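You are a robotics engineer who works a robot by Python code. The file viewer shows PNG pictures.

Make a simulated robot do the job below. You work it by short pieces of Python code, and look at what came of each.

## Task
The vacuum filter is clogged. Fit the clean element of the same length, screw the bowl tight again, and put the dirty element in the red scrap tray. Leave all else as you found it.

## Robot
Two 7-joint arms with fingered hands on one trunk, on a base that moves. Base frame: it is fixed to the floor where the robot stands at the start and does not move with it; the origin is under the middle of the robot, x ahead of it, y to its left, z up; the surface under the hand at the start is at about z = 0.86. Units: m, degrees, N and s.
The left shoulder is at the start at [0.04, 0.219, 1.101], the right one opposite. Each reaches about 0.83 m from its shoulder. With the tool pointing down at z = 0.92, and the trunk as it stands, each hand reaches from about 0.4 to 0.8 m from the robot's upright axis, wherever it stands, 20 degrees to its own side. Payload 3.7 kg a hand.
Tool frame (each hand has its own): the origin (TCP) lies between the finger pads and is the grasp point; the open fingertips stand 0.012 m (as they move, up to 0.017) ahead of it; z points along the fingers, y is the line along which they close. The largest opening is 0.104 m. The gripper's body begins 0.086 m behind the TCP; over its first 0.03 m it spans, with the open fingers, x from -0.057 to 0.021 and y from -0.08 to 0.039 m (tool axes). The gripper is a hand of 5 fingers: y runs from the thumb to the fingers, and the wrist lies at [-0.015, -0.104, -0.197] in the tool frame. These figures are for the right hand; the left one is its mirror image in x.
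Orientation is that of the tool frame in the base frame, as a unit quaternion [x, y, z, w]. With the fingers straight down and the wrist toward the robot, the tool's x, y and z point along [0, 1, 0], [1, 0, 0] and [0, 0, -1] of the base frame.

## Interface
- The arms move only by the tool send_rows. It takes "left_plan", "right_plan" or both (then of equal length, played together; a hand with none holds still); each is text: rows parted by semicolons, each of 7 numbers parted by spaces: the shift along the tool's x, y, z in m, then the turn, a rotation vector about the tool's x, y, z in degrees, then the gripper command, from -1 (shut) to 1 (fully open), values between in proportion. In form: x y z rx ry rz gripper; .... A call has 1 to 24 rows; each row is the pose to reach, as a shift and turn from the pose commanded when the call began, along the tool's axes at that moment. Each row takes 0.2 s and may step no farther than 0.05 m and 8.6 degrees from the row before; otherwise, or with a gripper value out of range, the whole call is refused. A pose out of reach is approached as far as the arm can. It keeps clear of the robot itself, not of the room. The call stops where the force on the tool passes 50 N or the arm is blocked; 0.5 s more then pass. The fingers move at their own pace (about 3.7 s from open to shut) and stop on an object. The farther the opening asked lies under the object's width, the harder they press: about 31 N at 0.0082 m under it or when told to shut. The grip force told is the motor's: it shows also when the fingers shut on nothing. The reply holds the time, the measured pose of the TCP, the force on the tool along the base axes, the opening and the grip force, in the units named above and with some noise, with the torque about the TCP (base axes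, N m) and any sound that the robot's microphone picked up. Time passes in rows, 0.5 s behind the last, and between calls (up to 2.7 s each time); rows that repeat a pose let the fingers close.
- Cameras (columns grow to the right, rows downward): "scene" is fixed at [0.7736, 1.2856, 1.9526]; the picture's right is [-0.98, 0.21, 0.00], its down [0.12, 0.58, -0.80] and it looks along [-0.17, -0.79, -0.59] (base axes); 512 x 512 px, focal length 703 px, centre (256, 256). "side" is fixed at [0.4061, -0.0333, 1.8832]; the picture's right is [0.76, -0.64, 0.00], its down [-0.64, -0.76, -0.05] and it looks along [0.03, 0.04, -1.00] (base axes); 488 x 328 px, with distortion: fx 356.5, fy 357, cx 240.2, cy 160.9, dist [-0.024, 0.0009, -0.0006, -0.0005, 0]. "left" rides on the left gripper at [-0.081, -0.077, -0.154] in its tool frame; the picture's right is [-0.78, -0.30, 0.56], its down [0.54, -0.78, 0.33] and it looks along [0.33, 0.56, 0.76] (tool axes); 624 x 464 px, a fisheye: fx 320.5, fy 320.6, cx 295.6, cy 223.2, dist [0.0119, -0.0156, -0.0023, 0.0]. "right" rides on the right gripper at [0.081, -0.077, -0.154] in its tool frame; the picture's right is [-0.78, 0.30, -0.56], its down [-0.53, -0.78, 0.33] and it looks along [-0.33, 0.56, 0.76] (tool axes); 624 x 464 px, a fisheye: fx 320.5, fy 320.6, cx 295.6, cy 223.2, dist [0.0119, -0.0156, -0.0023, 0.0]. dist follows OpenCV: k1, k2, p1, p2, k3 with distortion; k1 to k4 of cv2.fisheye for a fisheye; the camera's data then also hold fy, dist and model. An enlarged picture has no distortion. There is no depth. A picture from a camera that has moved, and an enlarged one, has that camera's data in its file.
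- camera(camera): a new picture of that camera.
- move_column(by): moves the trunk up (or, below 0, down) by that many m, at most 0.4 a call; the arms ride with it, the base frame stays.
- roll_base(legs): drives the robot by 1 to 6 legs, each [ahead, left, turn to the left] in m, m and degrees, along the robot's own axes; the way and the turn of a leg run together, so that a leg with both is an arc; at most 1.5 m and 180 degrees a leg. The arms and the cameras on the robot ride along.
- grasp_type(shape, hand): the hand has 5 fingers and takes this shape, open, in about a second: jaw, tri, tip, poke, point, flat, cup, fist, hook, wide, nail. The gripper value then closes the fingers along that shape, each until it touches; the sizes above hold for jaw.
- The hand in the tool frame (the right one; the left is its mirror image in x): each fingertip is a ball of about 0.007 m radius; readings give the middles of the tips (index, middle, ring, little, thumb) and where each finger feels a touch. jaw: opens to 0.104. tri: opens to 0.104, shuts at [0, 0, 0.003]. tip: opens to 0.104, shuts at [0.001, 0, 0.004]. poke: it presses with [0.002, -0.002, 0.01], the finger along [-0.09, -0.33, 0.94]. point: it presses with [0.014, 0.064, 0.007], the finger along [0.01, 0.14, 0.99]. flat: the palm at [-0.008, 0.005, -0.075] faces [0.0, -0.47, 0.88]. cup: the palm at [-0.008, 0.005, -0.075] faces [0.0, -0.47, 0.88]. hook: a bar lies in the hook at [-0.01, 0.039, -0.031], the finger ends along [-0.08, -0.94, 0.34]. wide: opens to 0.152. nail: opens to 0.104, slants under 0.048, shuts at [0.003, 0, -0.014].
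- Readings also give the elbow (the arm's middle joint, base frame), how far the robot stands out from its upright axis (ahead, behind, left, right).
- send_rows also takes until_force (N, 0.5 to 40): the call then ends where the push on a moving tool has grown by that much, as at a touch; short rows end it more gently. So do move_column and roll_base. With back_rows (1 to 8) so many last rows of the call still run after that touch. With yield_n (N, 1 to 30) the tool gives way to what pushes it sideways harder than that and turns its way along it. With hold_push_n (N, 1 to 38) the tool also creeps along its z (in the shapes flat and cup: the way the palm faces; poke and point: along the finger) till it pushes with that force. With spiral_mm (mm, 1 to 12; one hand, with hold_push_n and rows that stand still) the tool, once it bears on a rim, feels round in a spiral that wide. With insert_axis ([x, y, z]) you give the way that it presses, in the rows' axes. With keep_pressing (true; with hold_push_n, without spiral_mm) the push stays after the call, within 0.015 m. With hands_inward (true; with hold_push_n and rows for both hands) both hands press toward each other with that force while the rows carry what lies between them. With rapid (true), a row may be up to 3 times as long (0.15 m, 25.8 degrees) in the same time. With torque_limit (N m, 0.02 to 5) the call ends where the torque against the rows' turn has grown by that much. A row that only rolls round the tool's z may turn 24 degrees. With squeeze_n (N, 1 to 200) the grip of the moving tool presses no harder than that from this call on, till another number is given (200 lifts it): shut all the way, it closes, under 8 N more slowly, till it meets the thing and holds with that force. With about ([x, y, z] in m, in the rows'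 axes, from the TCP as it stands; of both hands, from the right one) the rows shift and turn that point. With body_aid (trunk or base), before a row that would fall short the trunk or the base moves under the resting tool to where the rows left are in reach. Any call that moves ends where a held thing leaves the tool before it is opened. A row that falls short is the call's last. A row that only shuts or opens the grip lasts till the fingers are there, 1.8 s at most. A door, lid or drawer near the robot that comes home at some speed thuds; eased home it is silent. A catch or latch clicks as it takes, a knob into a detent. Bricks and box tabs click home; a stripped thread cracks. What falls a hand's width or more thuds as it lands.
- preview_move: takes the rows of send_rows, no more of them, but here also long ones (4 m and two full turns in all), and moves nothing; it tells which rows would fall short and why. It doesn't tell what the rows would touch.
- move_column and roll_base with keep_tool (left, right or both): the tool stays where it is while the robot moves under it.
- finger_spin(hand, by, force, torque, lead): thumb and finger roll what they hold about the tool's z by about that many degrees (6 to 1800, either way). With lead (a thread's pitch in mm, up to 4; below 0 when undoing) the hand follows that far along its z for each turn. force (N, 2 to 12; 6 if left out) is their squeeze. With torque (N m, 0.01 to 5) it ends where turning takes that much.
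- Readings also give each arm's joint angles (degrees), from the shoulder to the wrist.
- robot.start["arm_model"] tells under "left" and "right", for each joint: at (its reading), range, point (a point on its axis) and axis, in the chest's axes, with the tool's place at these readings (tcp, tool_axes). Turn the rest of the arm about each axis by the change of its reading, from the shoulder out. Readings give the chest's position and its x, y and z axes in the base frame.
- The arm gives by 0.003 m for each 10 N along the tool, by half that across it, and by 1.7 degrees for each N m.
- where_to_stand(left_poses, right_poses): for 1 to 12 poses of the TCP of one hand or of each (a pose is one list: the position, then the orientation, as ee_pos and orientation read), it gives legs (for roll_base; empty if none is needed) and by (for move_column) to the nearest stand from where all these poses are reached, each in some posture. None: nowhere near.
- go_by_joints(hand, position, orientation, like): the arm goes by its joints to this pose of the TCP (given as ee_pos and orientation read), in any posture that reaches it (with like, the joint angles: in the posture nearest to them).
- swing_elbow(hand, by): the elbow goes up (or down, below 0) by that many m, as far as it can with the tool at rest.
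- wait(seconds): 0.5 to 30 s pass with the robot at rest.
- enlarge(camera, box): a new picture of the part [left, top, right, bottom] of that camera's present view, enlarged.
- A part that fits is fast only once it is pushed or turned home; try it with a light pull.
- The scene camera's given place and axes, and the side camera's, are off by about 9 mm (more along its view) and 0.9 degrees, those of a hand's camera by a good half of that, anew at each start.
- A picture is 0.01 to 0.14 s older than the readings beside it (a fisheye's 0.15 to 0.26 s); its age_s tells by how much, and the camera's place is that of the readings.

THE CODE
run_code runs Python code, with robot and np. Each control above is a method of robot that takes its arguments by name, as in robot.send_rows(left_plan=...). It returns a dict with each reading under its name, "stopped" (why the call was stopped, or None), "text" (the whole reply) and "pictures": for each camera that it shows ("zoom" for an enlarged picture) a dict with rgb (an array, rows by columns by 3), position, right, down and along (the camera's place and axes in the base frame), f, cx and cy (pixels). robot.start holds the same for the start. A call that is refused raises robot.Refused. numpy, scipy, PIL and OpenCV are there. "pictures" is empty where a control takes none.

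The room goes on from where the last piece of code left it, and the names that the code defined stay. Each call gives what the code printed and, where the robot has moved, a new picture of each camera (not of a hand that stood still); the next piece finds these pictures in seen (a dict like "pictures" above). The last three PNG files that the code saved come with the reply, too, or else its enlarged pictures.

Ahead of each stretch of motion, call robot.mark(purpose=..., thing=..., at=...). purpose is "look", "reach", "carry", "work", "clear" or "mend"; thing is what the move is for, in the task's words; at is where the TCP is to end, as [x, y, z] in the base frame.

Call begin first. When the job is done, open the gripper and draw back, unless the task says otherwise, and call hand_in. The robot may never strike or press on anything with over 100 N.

Request:
begin()

```text
The code runs in /workdir/runs/start0.
time_s: 0.0
left_ee_pos: [0.5104, 0.195, 1.1003]
left_orientation: [0.707, 0.708, -0.001, 0.0]
left_wrist_force: [0.8, -0.5, -0.5]
left_wrist_torque: [-0.01, 0.0, -0.01]
left_width: 0.1036
left_gripper_force: 0.1
left_shape: jaw
left_fingertips: [[-0.0061, 0.058, 0.003], [0.0112, 0.0591, 0.0042], [0.0281, 0.0606, -0.0002], [0.0428, 0.0567, -0.0184], [0.0, -0.0587, 0.0021]]
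left_joint angles: [88.0, 38.4, -47.2, 102.3, 62.8, -109.9, 47.7]
left_elbow: [0.3007, 0.4047, 1.1055]
right_ee_pos: [0.5076, -0.2412, 1.1095]
right_orientation: [0.707, 0.707, 0.0, -0.001]
right_wrist_force: [0.2, -0.1, -0.6]
right_wrist_torque: [0.01, -0.01, 0.04]
right_width: 0.1036
right_gripper_force: 0.0
right_shape: jaw
right_fingertips: [[0.0065, 0.0582, 0.003], [-0.0105, 0.0595, 0.0039], [-0.0267, 0.0595, -0.0003], [-0.043, 0.0566, -0.0189], [-0.0006, -0.0593, 0.002]]
right_joint angles: [91.4, 46.3, -50.2, 101.4, -111.8, 105.7, -136.4]
right_elbow: [0.2707, -0.439, 1.1192]
trunk travel left (down, up): [-0.338, 0.134]
robot x, y, heading: [0.0013, -0.0002, 0.2]
stands out: [0.586, 0.38, 0.483, 0.517]
chest position: [0.0017, -0.0001, 1.0993]
chest axes: [[1.0, 0.0, -0.0022], [0.0, 1.0, 0.0002], [0.0022, -0.0002, 1.0]]
at 0 s; pictures: scene, right, left, side
```

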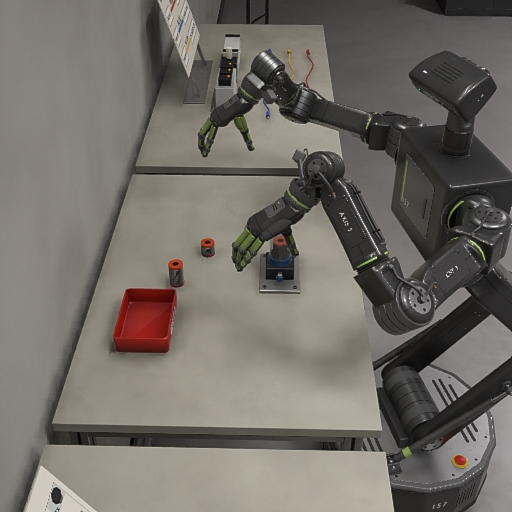

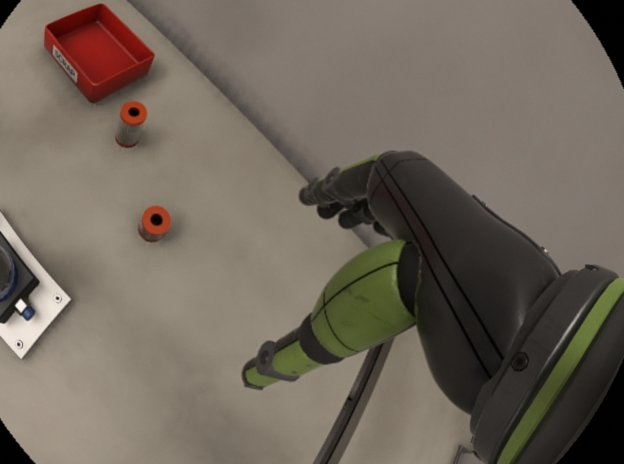

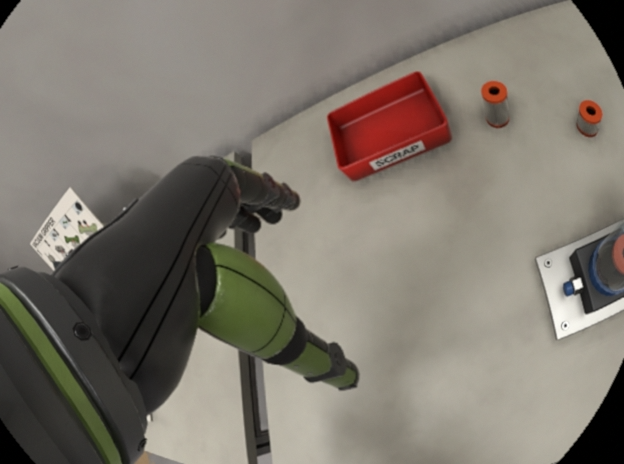

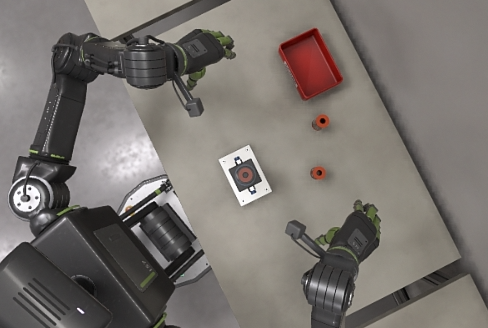

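```python
from PIL import Image
import json
print(robot.start.keys())
print(robot.start['arm_model'])
def sv(p,name): Image.fromarray(p['rgb']).save(name)
Z={}
Z['s1']=robot.enlarge(camera='scene',box=[240,220,325,305])['pictures']['zoom']
Z['s2']=robot.enlarge(camera='scene',box=[150,220,235,305])['pictures']['zoom']
Z['t1']=robot.enlarge(camera='side',box=[205,135,287,217])['pictures']['zoom']
for k,p in Z.items():
    print(k,{a:b for a,b in p.items() if a!='rgb'},p['rgb'].shape); sv(p,k+'.png')
```

```text
dict_keys(['stopped', 'text', 'time_s', 'left_ee_pos', 'left_orientation', 'left_wrist_force', 'left_wrist_torque', 'left_width', 'left_gripper_force', 'left_shape', 'left_fingertips', 'left_joint angles', 'left_elbow', 'right_ee_pos', 'right_orientation', 'right_wrist_force', 'right_wrist_torque', 'right_width', 'right_gripper_force', 'right_shape', 'right_fingertips', 'right_joint angles', 'right_elbow', 'trunk travel left (down, up)', 'robot x, y, heading', 'stands out', 'chest position', 'chest axes', 'pictures', 'arm_model'])
{'left': {'at': [88.05, 38.37, -47.17, 102.32, 62.82, -109.91, 47.65], 'range': [[-66.0, 170.0], [-23.0, 147.0], [-147.0, 147.0], [2.0, 144.0], [-164.0, 164.0], [-115.0, 115.0], [-172.0, 172.0]], 'point': [[0.0376, 0.1509, 0.0006], [0.0376, 0.2194, 0.0006], [0.1122, 0.2784, -0.0018], [0.2957, 0.4048, 0.006], [0.341, 0.3494, 0.0697], [0.4004, 0.2112, 0.2002], [0.4337, 0.2111, 0.1563]], 'axis': [[0.0, -1.0, 0.0002], [0.0319, 0.0002, 0.9995], [-0.7837, -0.6207, 0.0251], [0.3984, -0.5332, -0.7463], [-0.2984, 0.694, -0.6552], [-0.5895, -0.6739, -0.4453], [-0.6042, 0.0019, 0.7969]], 'slides': [False, False, False, False, False, False, False], 'tcp': [0.5054, 0.1958, 0.0032], 'tool_axes': [[0.0008, 1.0, -0.0018], [1.0, -0.0008, 0.0029], [0.0029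, -0.0018, -1.0]]}, 'right': {'at': [91.38, 46.27, -50.22, 101.38, -111.75, 105.75, -136.44], 'range': [[-66.0, 170.0], [-23.0, 147.0], [-147.0, 147.0], [2.0, 144.0], [-164.0, 164.0], [-115.0, 115.0], [-172.0, 172.0]], 'point': [[0.0376, -0.1504, 0.0007], [0.0376, -0.2189, 0.0007], [0.1034, -0.2877, 0.0025], [0.2675, -0.4375, 0.0196], [0.3199, -0.3874, 0.0823], [0.3979, -0.2553, 0.2092], [0.4311, -0.2553, 0.1654]], 'axis': [[0.0, -1.0, 0.0002], [0.0262, -0.0002, -0.9997], [0.691, -0.7226, 0.0183], [-0.4824, -0.4421, 0.7562], [0.3915, 0.6635, 0.6376], [-0.549, 0.7245, -0.4167], [0.6045, -0.0002, -0.7966]], 'slides': [False, False, False, False, False, False, False], 'tcp': [0.503, -0.2404, 0.0123], 'tool_axes': [[0.0, 1.0, -0.0002], [1.0, 0.0, 0.0033], [0.0033, -0.0002, -1.0]]}}
s1 {'position': array([0.7736, 1.2856, 1.9526]), 'right': array([-0.9777,  0.2101,  0.    ]), 'down': array([ 0.1248,  0.5809, -0.8043]), 'along': array([-0.169 , -0.7864, -0.5942]), 'f': 4236.7, 'cx': 96.4, 'cy': 216.8, 'age_s': 0.092} (512, 512, 3)
s2 {'position': array([0.7736, 1.2856, 1.9526]), 'right': array([-0.9777,  0.2101,  0.    ]), 'down': array([ 0.1248,  0.5809, -0.8043]), 'along': array([-0.169 , -0.7864, -0.5942]), 'f': 4236.7, 'cx': 638.5, 'cy': 216.8, 'age_s': 0.092} (512, 512, 3)
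t1 {'position': array([ 0.4061, -0.0333,  1.8832]), 'right': array([ 0.7645, -0.6446,  0.    ]), 'down': array([-0.6439, -0.7637, -0.0468]), 'along': array([ 0.0302,  0.0358, -0.9989]), 'f': 1424.3, 'cx': 220.7, 'cy': 103.1, 'age_s': 0.059} (327, 488, 3)
at 0 s; pictures: s1.png, s2.png, t1.png
```

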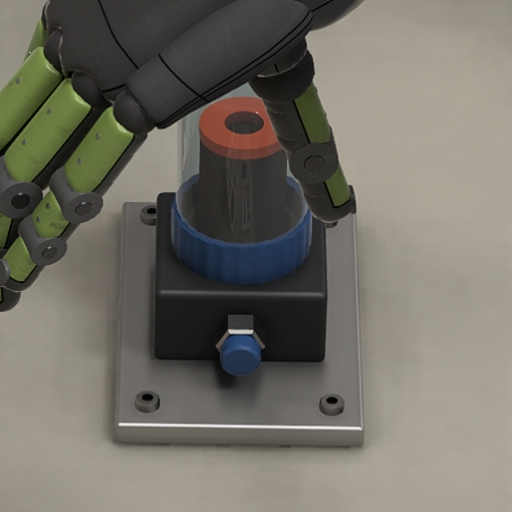

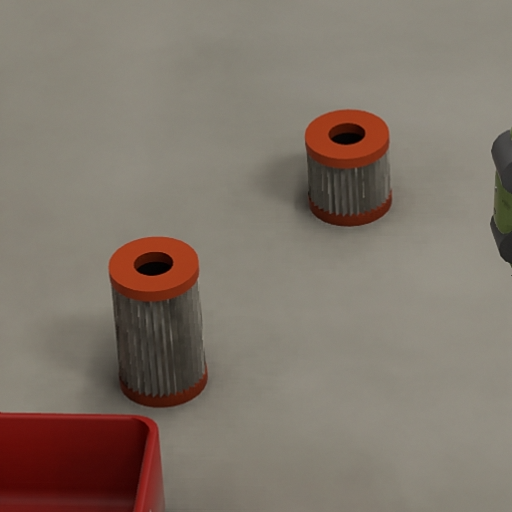

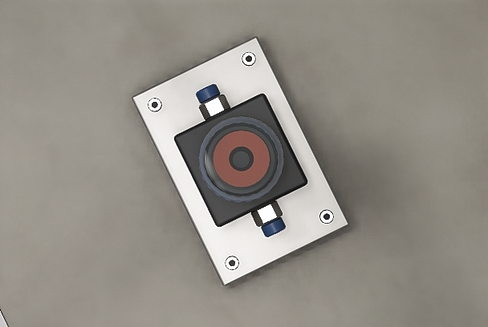

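```python
Z['t1']=robot.enlarge(camera='side',box=[205,148,287,203])['pictures']['zoom']
Z['l1']=robot.enlarge(camera='left',box=[504,210,624,345])['pictures']['zoom']
Z['r1']=robot.enlarge(camera='right',box=[0,205,130,365])['pictures']['zoom']
for k in ['t1','l1','r1']:
    p=Z[k];print(k,{a:b for a,b in p.items() if a!='rgb'},p['rgb'].shape); Image.fromarray(p['rgb']).resize((p['rgb'].shape[1]*2,p['rgb'].shape[0]*2),Image.BICUBIC).save(k+'.png')
for k,p in robot.start['pictures'].items(): print(k,{a:b for a,b in p.items() if a!='rgb'})
```

```text
t1 {'position': array([ 0.4061, -0.0333,  1.8832]), 'right': array([ 0.7645, -0.6446,  0.    ]), 'down': array([-0.6439, -0.7637, -0.0468]), 'along': array([ 0.0302,  0.0358, -0.9989]), 'f': 2120.4, 'cx': 209.3, 'cy': 76.8, 'age_s': 0.059} (327, 488, 3)
l1 {'position': array([0.4339, 0.1133, 1.2554]), 'right': array([-0.2965, -0.7776, -0.5544]), 'down': array([-0.7774,  0.5338, -0.3329]), 'along': array([ 0.5549,  0.3323, -0.7627]), 'f': 558.7, 'cx': -424.2, 'cy': 136.3, 'age_s': 0.234} (624, 624, 3)
r1 {'position': array([ 0.4297, -0.1598,  1.2641]), 'right': array([ 0.296 , -0.7768,  0.5559]), 'down': array([-0.7775, -0.5341, -0.3322]), 'along': array([ 0.555 , -0.3338, -0.762 ]), 'f': 666.1, 'cx': 1001.7, 'cy': 98.8, 'age_s': 0.227} (624, 624, 3)
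scene {'position': array([0.7736, 1.2856, 1.9526]), 'right': array([-0.9777,  0.2101,  0.    ]), 'down': array([ 0.1248,  0.5809, -0.8043]), 'along': array([-0.169 , -0.7864, -0.5942]), 'f': 703.4, 'cx': 256.0, 'cy': 256.0, 'age_s': 0.092}
right {'position': array([ 0.4297, -0.1598,  1.2641]), 'right': array([ 0.296 , -0.7768,  0.5559]), 'down': array([-0.7775, -0.5341, -0.3322]), 'along': array([ 0.555 , -0.3338, -0.762 ]), 'f': 320.5, 'cx': 295.6, 'cy': 223.2, 'fy': 320.6, 'dist': array([ 0.0119, -0.0156, -0.0023,  0.    ]), 'model': 'fisheye', 'age_s': 0.227}
left {'position': array([0.4339, 0.1133, 1.2554]), 'right': array([-0.2965, -0.7776, -0.5544]), 'down': array([-0.7774,  0.5338, -0.3329]), 'along': array([ 0.5549,  0.3323, -0.7627]), 'f': 320.5, 'cx': 295.6, 'cy': 223.2, 'fy': 320.6, 'dist': array([ 0.0119, -0.0156, -0.0023,  0.    ]), 'model': 'fisheye', 'age_s': 0.234}
side {'position': array([ 0.4061, -0.0333,  1.8832]), 'right': array([ 0.7645, -0.6446,  0.    ]), 'down': array([-0.6439, -0.7637, -0.0468]), 'along': array([ 0.0302,  0.0358, -0.9989]), 'f': 356.5, 'cx': 240.2, 'cy': 160.9, 'fy': 357.0, 'dist': array([-0.024 ,  0.0009, -0.0006, -0.0005,  0.    ]), 'model': 'radial', 'age_s': 0.059}
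at 0 s; pictures: t1.png, l1.png, r1.png
```

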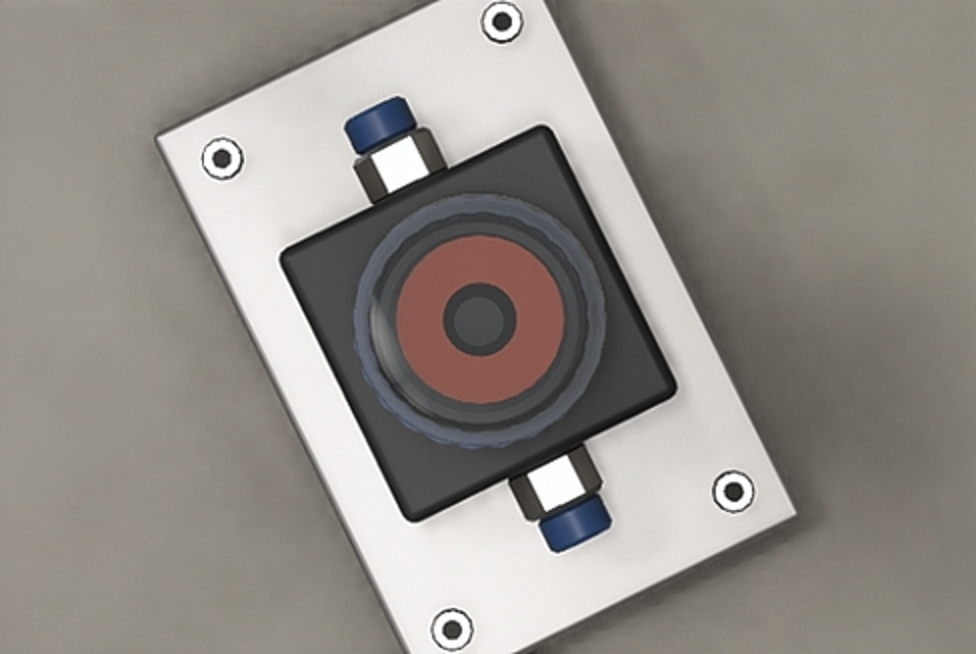

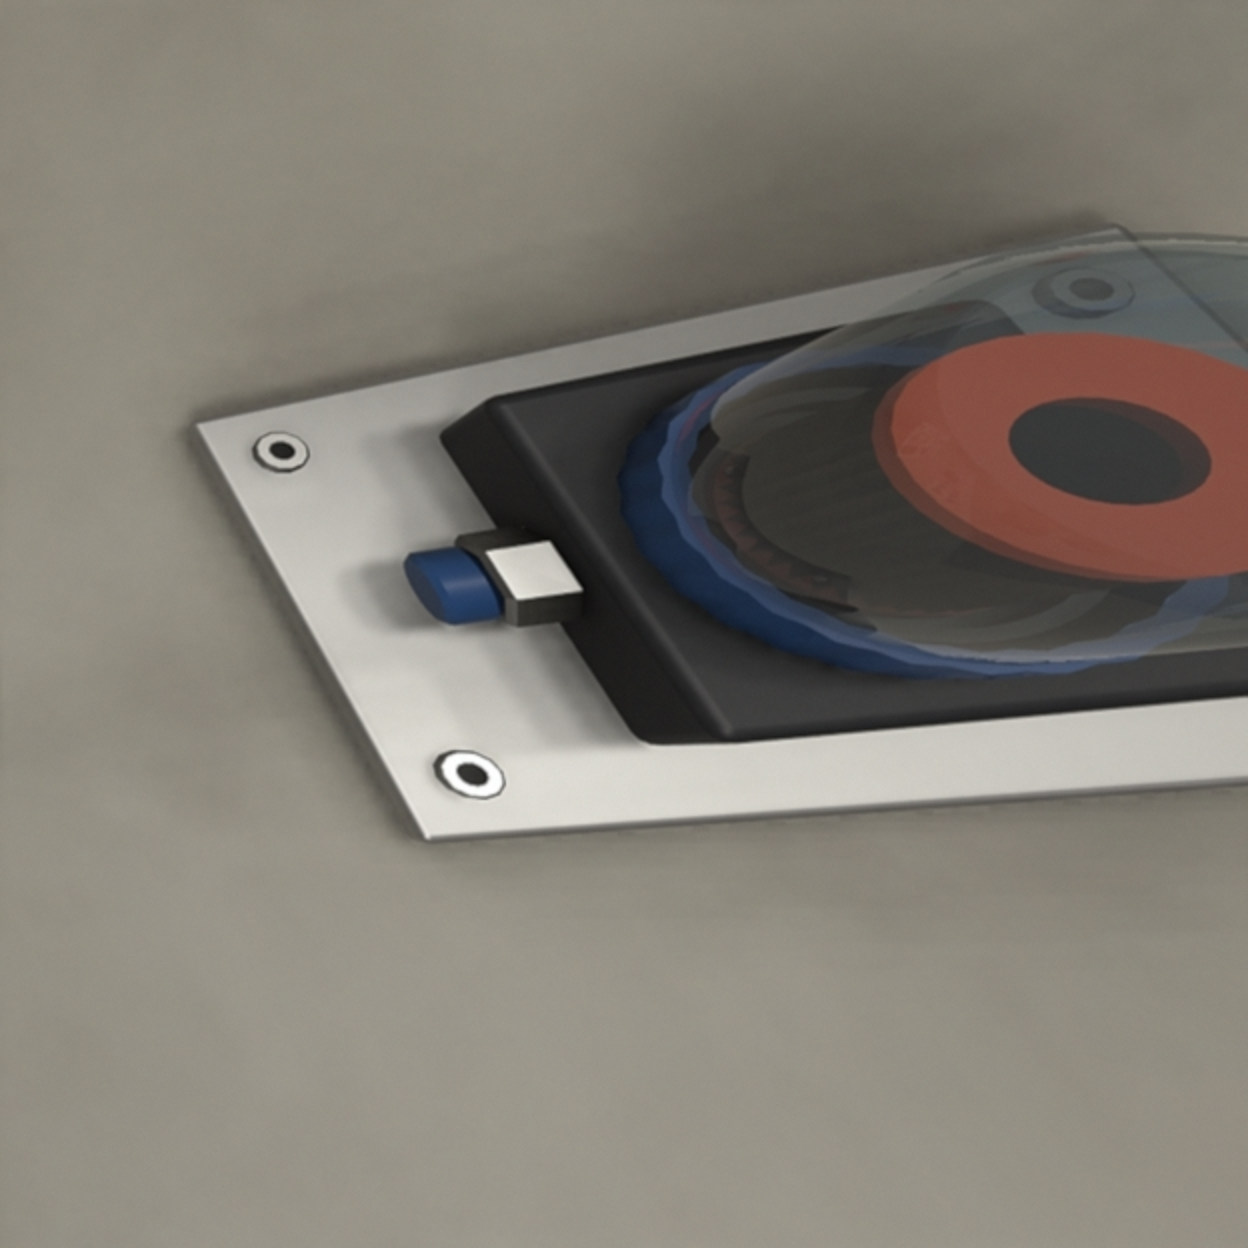

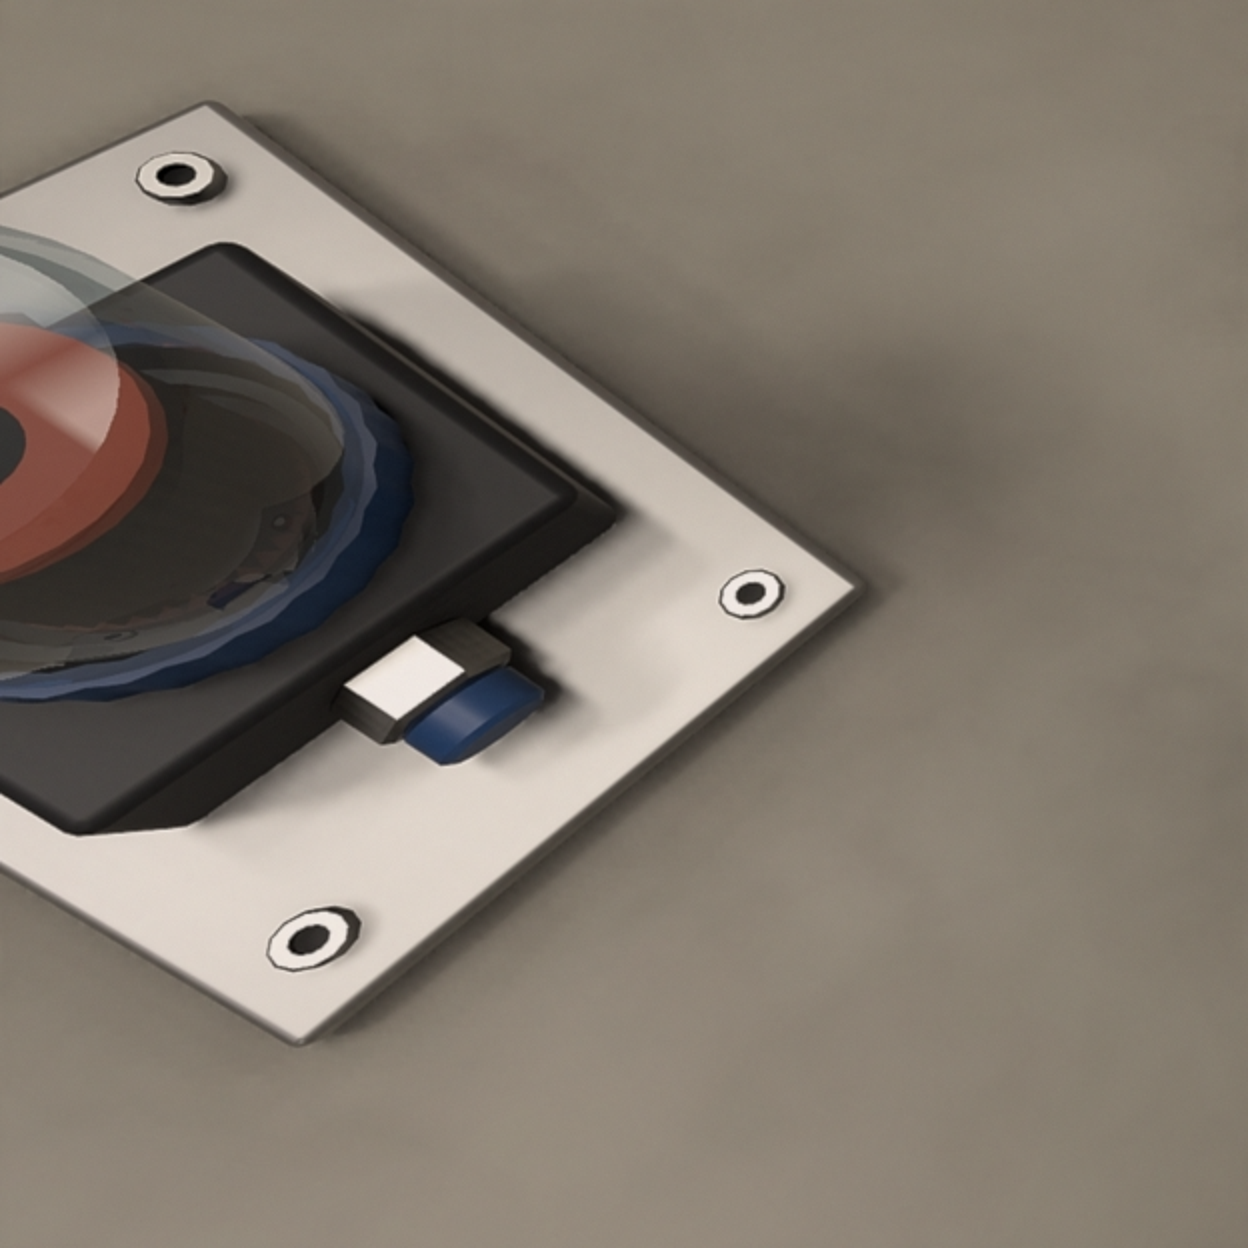

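```python
Z['t2']=robot.enlarge(camera='side',box=[255,105,385,192])['pictures']['zoom']
Z['l2']=robot.enlarge(camera='left',box=[470,55,615,163])['pictures']['zoom']
Z['r2']=robot.enlarge(camera='right',box=[50,90,250,250])['pictures']['zoom']
for k in ['t2','l2','r2']:
    p=Z[k];print(k,{a:b for a,b in p.items() if a!='rgb'},p['rgb'].shape); Image.fromarray(p['rgb']).resize((p['rgb'].shape[1]*2,p['rgb'].shape[0]*2),Image.BICUBIC).save(k+'.png')
```

```text
t2 {'position': array([ 0.4061, -0.0333,  1.8832]), 'right': array([ 0.7645, -0.6446,  0.    ]), 'down': array([-0.6439, -0.7637, -0.0468]), 'along': array([ 0.0302,  0.0358, -0.9989]), 'f': 1330.8, 'cx': -55.4, 'cy': 210.0, 'age_s': 0.059} (327, 488, 3)
l2 {'position': array([0.4339, 0.1133, 1.2554]), 'right': array([-0.2965, -0.7776, -0.5544]), 'down': array([-0.7774,  0.5338, -0.3329]), 'along': array([ 0.5549,  0.3323, -0.7627]), 'f': 322.7, 'cx': -68.2, 'cy': 691.9, 'age_s': 0.234} (624, 624, 3)
r2 {'position': array([ 0.4297, -0.1598,  1.2641]), 'right': array([ 0.296 , -0.7768,  0.5559]), 'down': array([-0.7775, -0.5341, -0.3322]), 'along': array([ 0.555 , -0.3338, -0.762 ]), 'f': 690.4, 'cx': 722.8, 'cy': 471.6, 'age_s': 0.227} (624, 624, 3)
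at 0 s; pictures: t2.png, l2.png, r2.png
```

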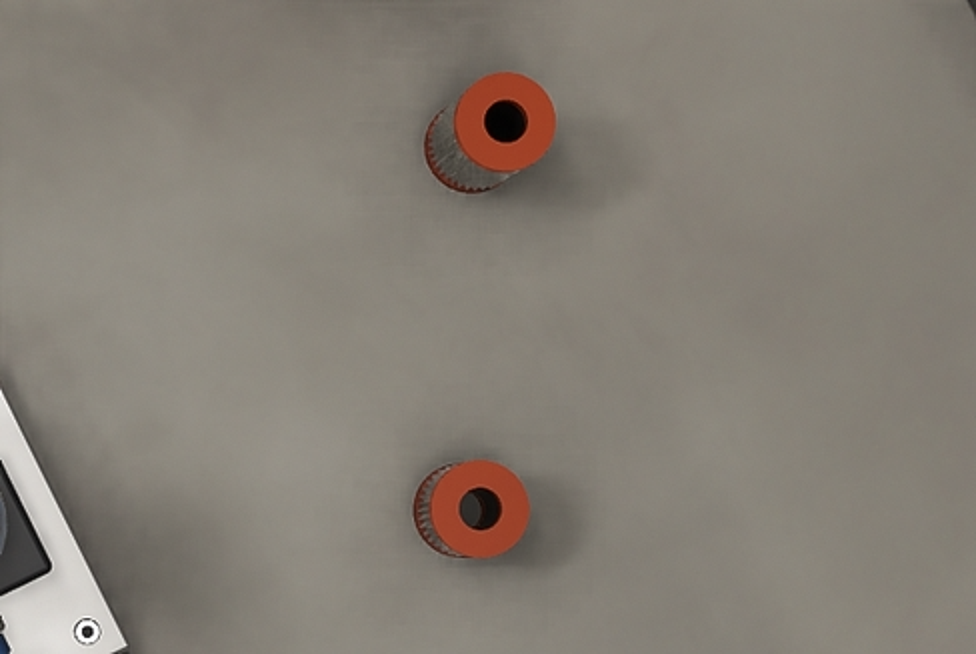

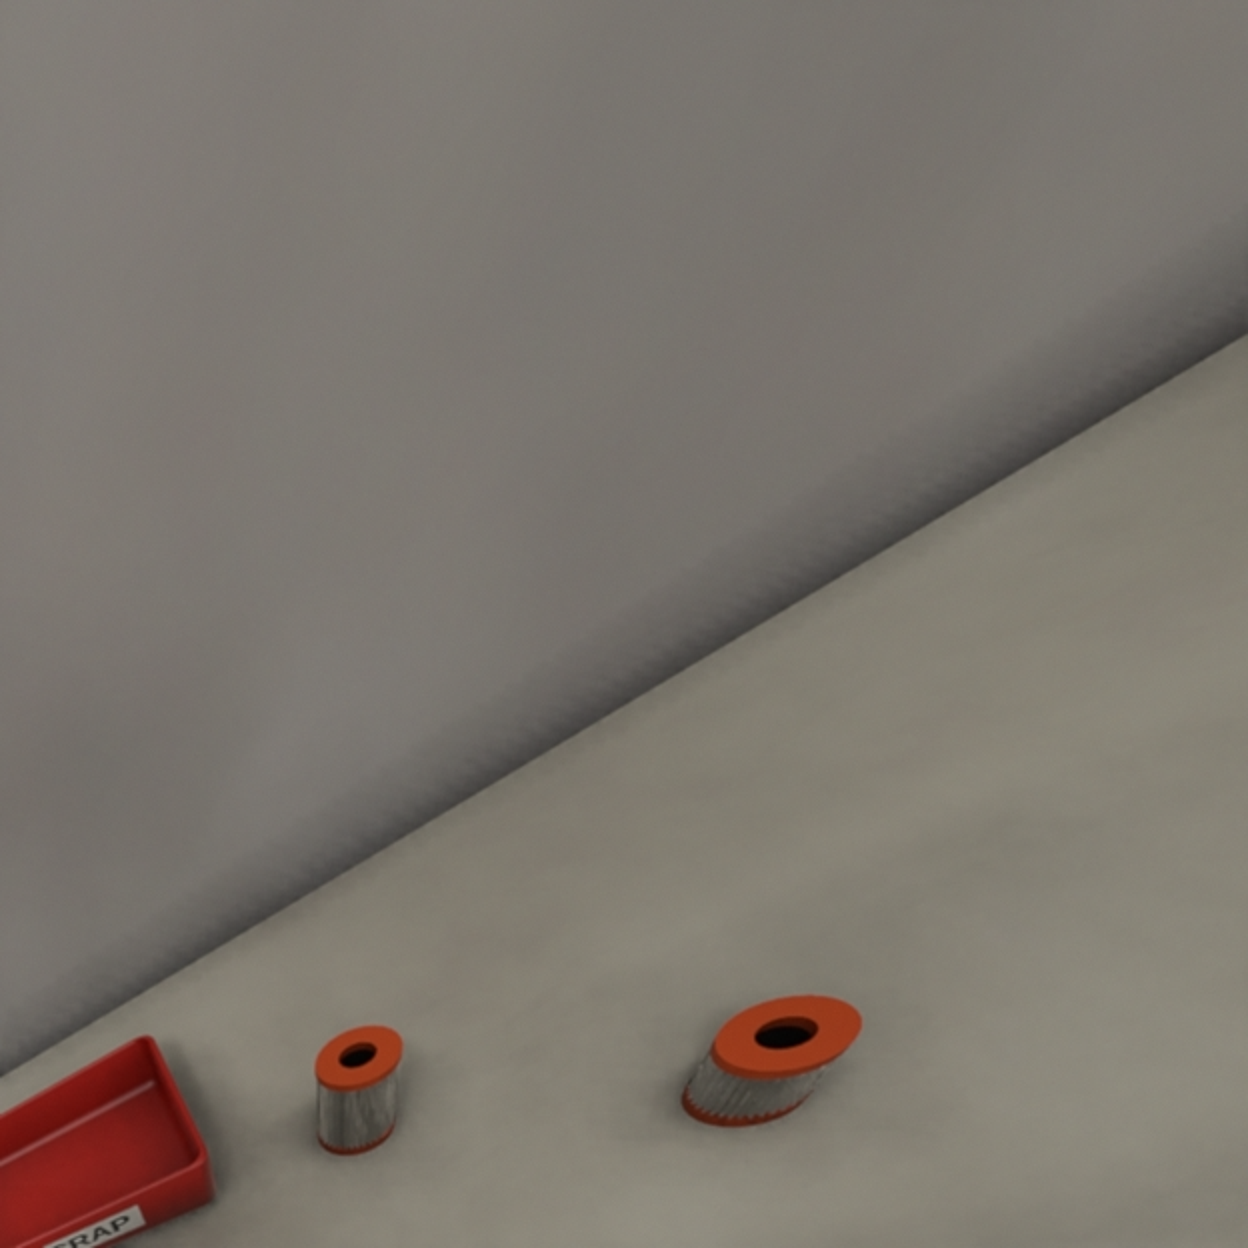

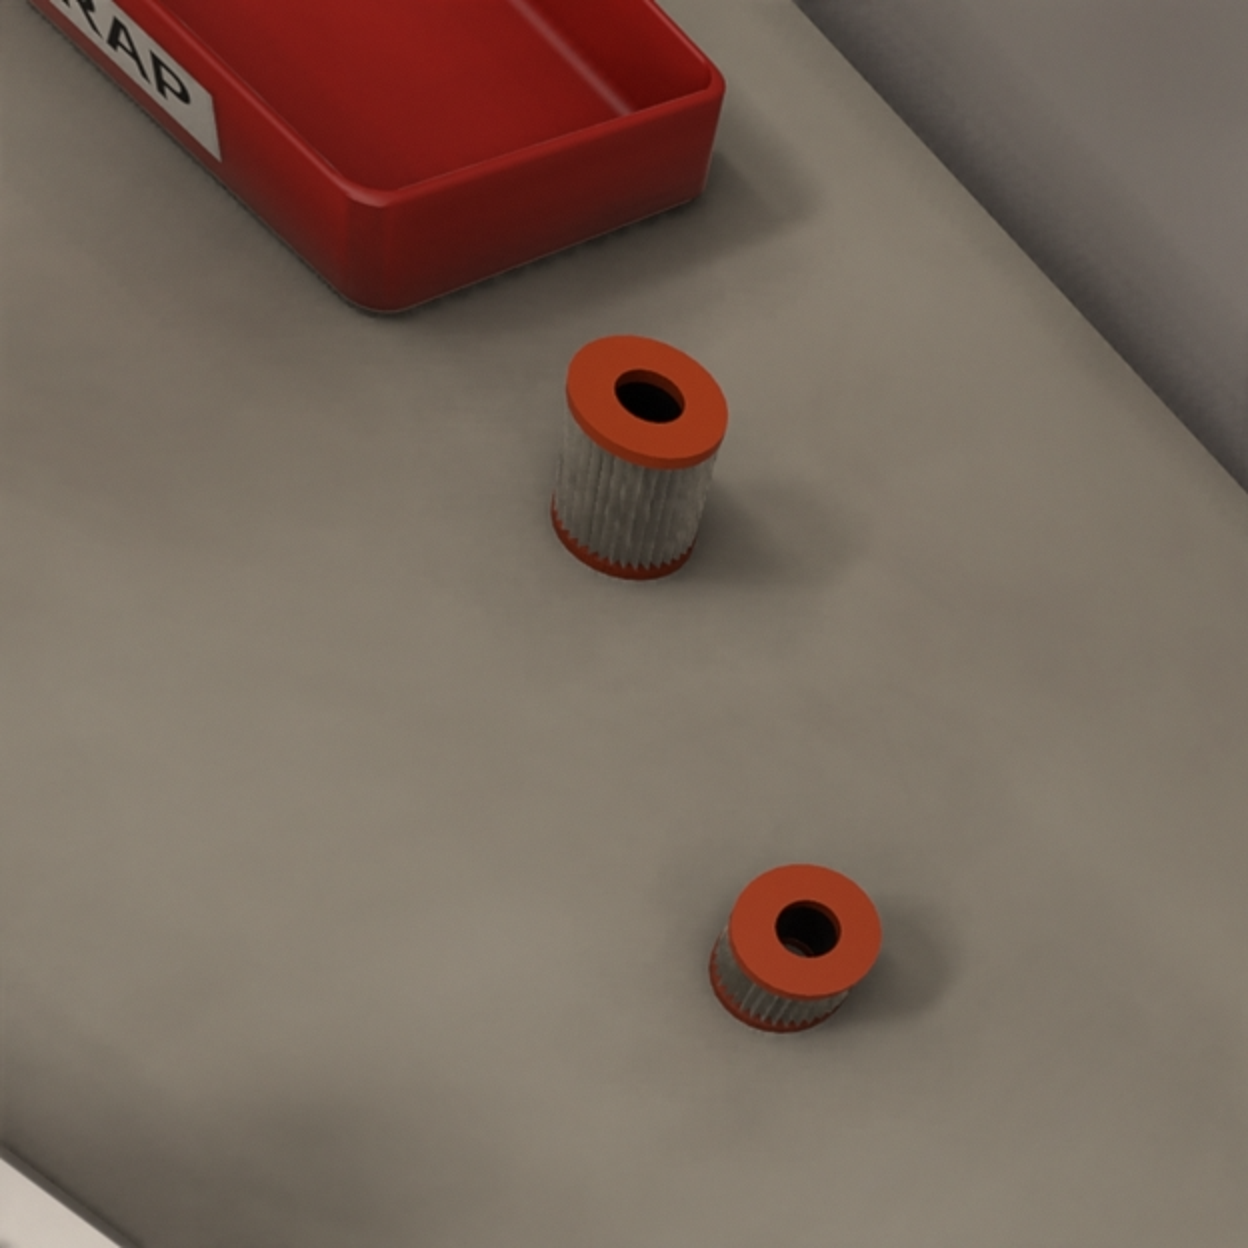

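```python
from scipy.spatial.transform import Rotation as R
from scipy.optimize import least_squares
import cv2
np.set_printoptions(precision=4,suppress=True,linewidth=160)
camof={'s':'scene','t':'side','l':'left','r':'right'}
def cam(p,c):
    M=np.stack([p['right'],p['down'],p['along']],1)
    U,_,Vt=np.linalg.svd(M);M=U@Vt
    return np.array(p['position'])+M@c[:3], M@R.from_rotvec(c[3:]).as_matrix()
def proj(p,X,c=np.zeros(6)):
    o,M=cam(p,c); v=(np.atleast_2d(X)-o)@M
    if p.get('model')=='fisheye':
        r=np.hypot(v[:,0],v[:,1]);th=np.arctan2(r,v[:,2]);k=p['dist']
        td=th*(1+k[0]*th**2+k[1]*th**4+k[2]*th**6+k[3]*th**8)
        uv=np.stack([p['f']*td*v[:,0]/r+p['cx'],p['fy']*td*v[:,1]/r+p['cy']],1)
    elif p.get('model')=='radial':
        x=v[:,0]/v[:,2];y=v[:,1]/v[:,2];k=p['dist'];r2=x*x+y*y;s=1+k[0]*r2+k[1]*r2*r2
        uv=np.stack([p['f']*(x*s+2*k[2]*x*y+k[3]*(r2+2*x*x))+p['cx'],p['fy']*(y*s+k[2]*(r2+2*y*y)+2*k[3]*x*y)+p['cy']],1)
    else:
        uv=np.stack([p['f']*v[:,0]/v[:,2]+p['cx'],p['f']*v[:,1]/v[:,2]+p['cy']],1)
    return uv[0] if np.ndim(X)==1 else uv
def ray(p,uv,c=np.zeros(6)):
    o,M=cam(p,c)
    if p.get('model')=='fisheye':
        K=np.array([[p['f'],0,p['cx']],[0,p['fy'],p['cy']],[0,0,1]])
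        x,y=cv2.fisheye.undistortPoints(np.array([[uv]],float),K,np.array(p['dist'],float))[0,0]
    elif p.get('model')=='radial':
        K=np.array([[p['f'],0,p['cx']],[0,p['fy'],p['cy']],[0,0,1]])
        x,y=cv2.undistortPoints(np.array([[uv]],float),K,np.array(p['dist'],float))[0,0]
    else: x,y=(uv[0]-p['cx'])/p['f'],(uv[1]-p['cy'])/p['f']
    d=M@np.array([x,y,1]);return o,d/np.linalg.norm(d)
def onz(p,uv,z,c=np.zeros(6)):
    o,d=ray(p,uv,c);return o+d*(z-o[2])/d[2]
h=lambda a,b:(a/2,b/2)
obs=[('B1','t1',h(222,159)),('B2','t1',h(502,21)),('B3','t1',h(734,491)),('B4','t1',h(452,630)),
('B2','s1',(147,398)),('B1','s1',(332,401)),('B3','s1',(150,211)),
('B2','l1',h(281,451)),('B1','l1',h(471,774)),('B3','l1',h(1090,289)),
('B2','r1',h(175,175)),('B3','r1',h(751,593)),('B4','r1',h(310,939)),
('D','t1',h(480,319.5)),('D','s1',(244,122.5)),('D','l1',h(1107,451)),
('L','t2',h(506,121)),('L','s2',(154,263.5)),('L','l2',h(358,1055)),('L','r2',h(649,396)),
('S','t2',h(480,509)),('S','s2',(347,134)),('S','l2',h(786,1033)),('S','r2',h(808,929))]
def BA(obs,fixed={},extra=None):
    names=sorted({o[0] for o in obs}-set(fixed));cs=list('stlr')
    def un(x): return {c:x[6*i:6*i+6] for i,c in enumerate(cs)},{**{n:x[24+3*i:27+3*i] for i,n in enumerate(names)},**fixed}
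    def f(x):
        C,P=un(x);r=[]
        for o in obs:
            n,k,uv=o[:3];s=o[3] if len(o)>3 else 1.0
            r+=list((proj(Z[k],P[n],C[k[0]])-uv)/s)
        for c in cs:
            s=1 if c in 'st' else .55
            r+=list(C[c][:3]/(np.array([.005,.005,.008])*s))+list(C[c][3:]/(np.radians(.55)*s))
        if extra: r+=extra(C,P)
        return np.array(r)
    x0=np.r_[np.zeros(24),np.tile([.5,0,.9],len(names))]
    s=least_squares(f,x0,x_scale=.01);C,P=un(s.x)
    cov=np.linalg.inv(s.jac.T@s.jac);sd=np.sqrt(np.diag(cov))
    for i,n in enumerate(names): print(n,P[n],sd[24+3*i:27+3*i])
    for c in cs: print(c,C[c][:3],np.degrees(C[c][3:]))
    print('res',np.round(s.fun[:2*len(obs)],1))
    return C,P
C,P=BA(obs)
Z['l3']=robot.enlarge(camera='left',box=[200,150,400,410])['pictures']['zoom']
Z['r3']=robot.enlarge(camera='right',box=[200,150,400,410])['pictures']['zoom']
Z['s3']=robot.enlarge(camera='scene',box=[170,125,320,275])['pictures']['zoom']
def tips(st,hd):
    return np.array(st[hd+'_ee_pos'])+R.from_quat(st[hd+'_orientation']).apply(np.array(st[hd+'_fingertips']))
def draw(k,pts=[],curves=[],sc=2,name=None,p=None):
    p=p or Z[k];im=cv2.resize(p['rgb'],None,fx=sc,fy=sc,interpolation=cv2.INTER_CUBIC)
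    c=C[k[0]]
    for X in pts:
        u=proj(p,np.array(X),c)*sc;cv2.drawMarker(im,tuple(int(round(a)) for a in u),(0,255,255),cv2.MARKER_CROSS,10,1)
    for cu in curves:
        u=proj(p,np.array(cu),c)*sc;cv2.polylines(im,[np.round(u*8).astype(np.int32)],False,(0,255,0),1,cv2.LINE_AA,3)
    Image.fromarray(im).save(name or k+'.png')
def circ(c,r,n=(0,0,1)):
    n=np.array(n,float);n/=np.linalg.norm(n);a=np.cross(n,[1,0.1,0]);a/=np.linalg.norm(a);b=np.cross(n,a)
    t=np.linspace(0,2*np.pi,73);return np.array(c)+r*(np.outer(np.cos(t),a)+np.outer(np.sin(t),b))
for k,hs in [('l3',['left']),('r3',['right']),('s3',['left','right'])]:
    T=np.vstack([tips(robot.start,a) for a in hs])
    draw(k,T,[circ(t,.007,t-Z[k]['position']) for t in T])
```

```text
B1 [0.4006 0.0342 0.8797] [0.0026 0.0023 0.0038]
B2 [0.4717 0.0171 0.8801] [0.0026 0.0023 0.0037]
B3 [ 0.443  -0.1023  0.8807] [0.0026 0.0024 0.0039]
B4 [ 0.3717 -0.0848  0.8777] [0.0026 0.0024 0.0045]
D [ 0.4216 -0.0335  0.9718] [0.0024 0.0022 0.0035]
L [ 0.6731 -0.0551  0.9265] [0.0029 0.0024 0.0036]
S [ 0.5801 -0.1578  0.9028] [0.0028 0.0026 0.0038]
s [0.0007 0.0004 0.0024] [-0.5312  0.2672  0.1391]
t [ 0.0009 -0.0005  0.0111] [ 0.1149 -0.1438 -0.314 ]
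l [-0.0051  0.001  -0.001 ] [-0.1361 -0.2744 -0.2838]
r [0.0024 0.0032 0.0051] [-0.4412  0.3643  0.0652]
res [-0.1 -0.1 -0.2 -0.1  0.5  0.3  0.2 -0.3  0.4 -0.2 -0.5  0.   0.4  0.3 -0.2  0.   0.1  0.4  0.  -0.4  0.3 -0.1 -0.4 -0.   0.   0.2  0.2  0.  -0.  -0.1 -0.
  0.2 -0.4  0.1  0.1 -0.1 -0.6 -0.2  0.3  0.2 -0.5  0.3 -0.3  0.   0.1 -0.  -0.  -0.1]
at 0 s; pictures: l3.png, r3.png, s3.png
```

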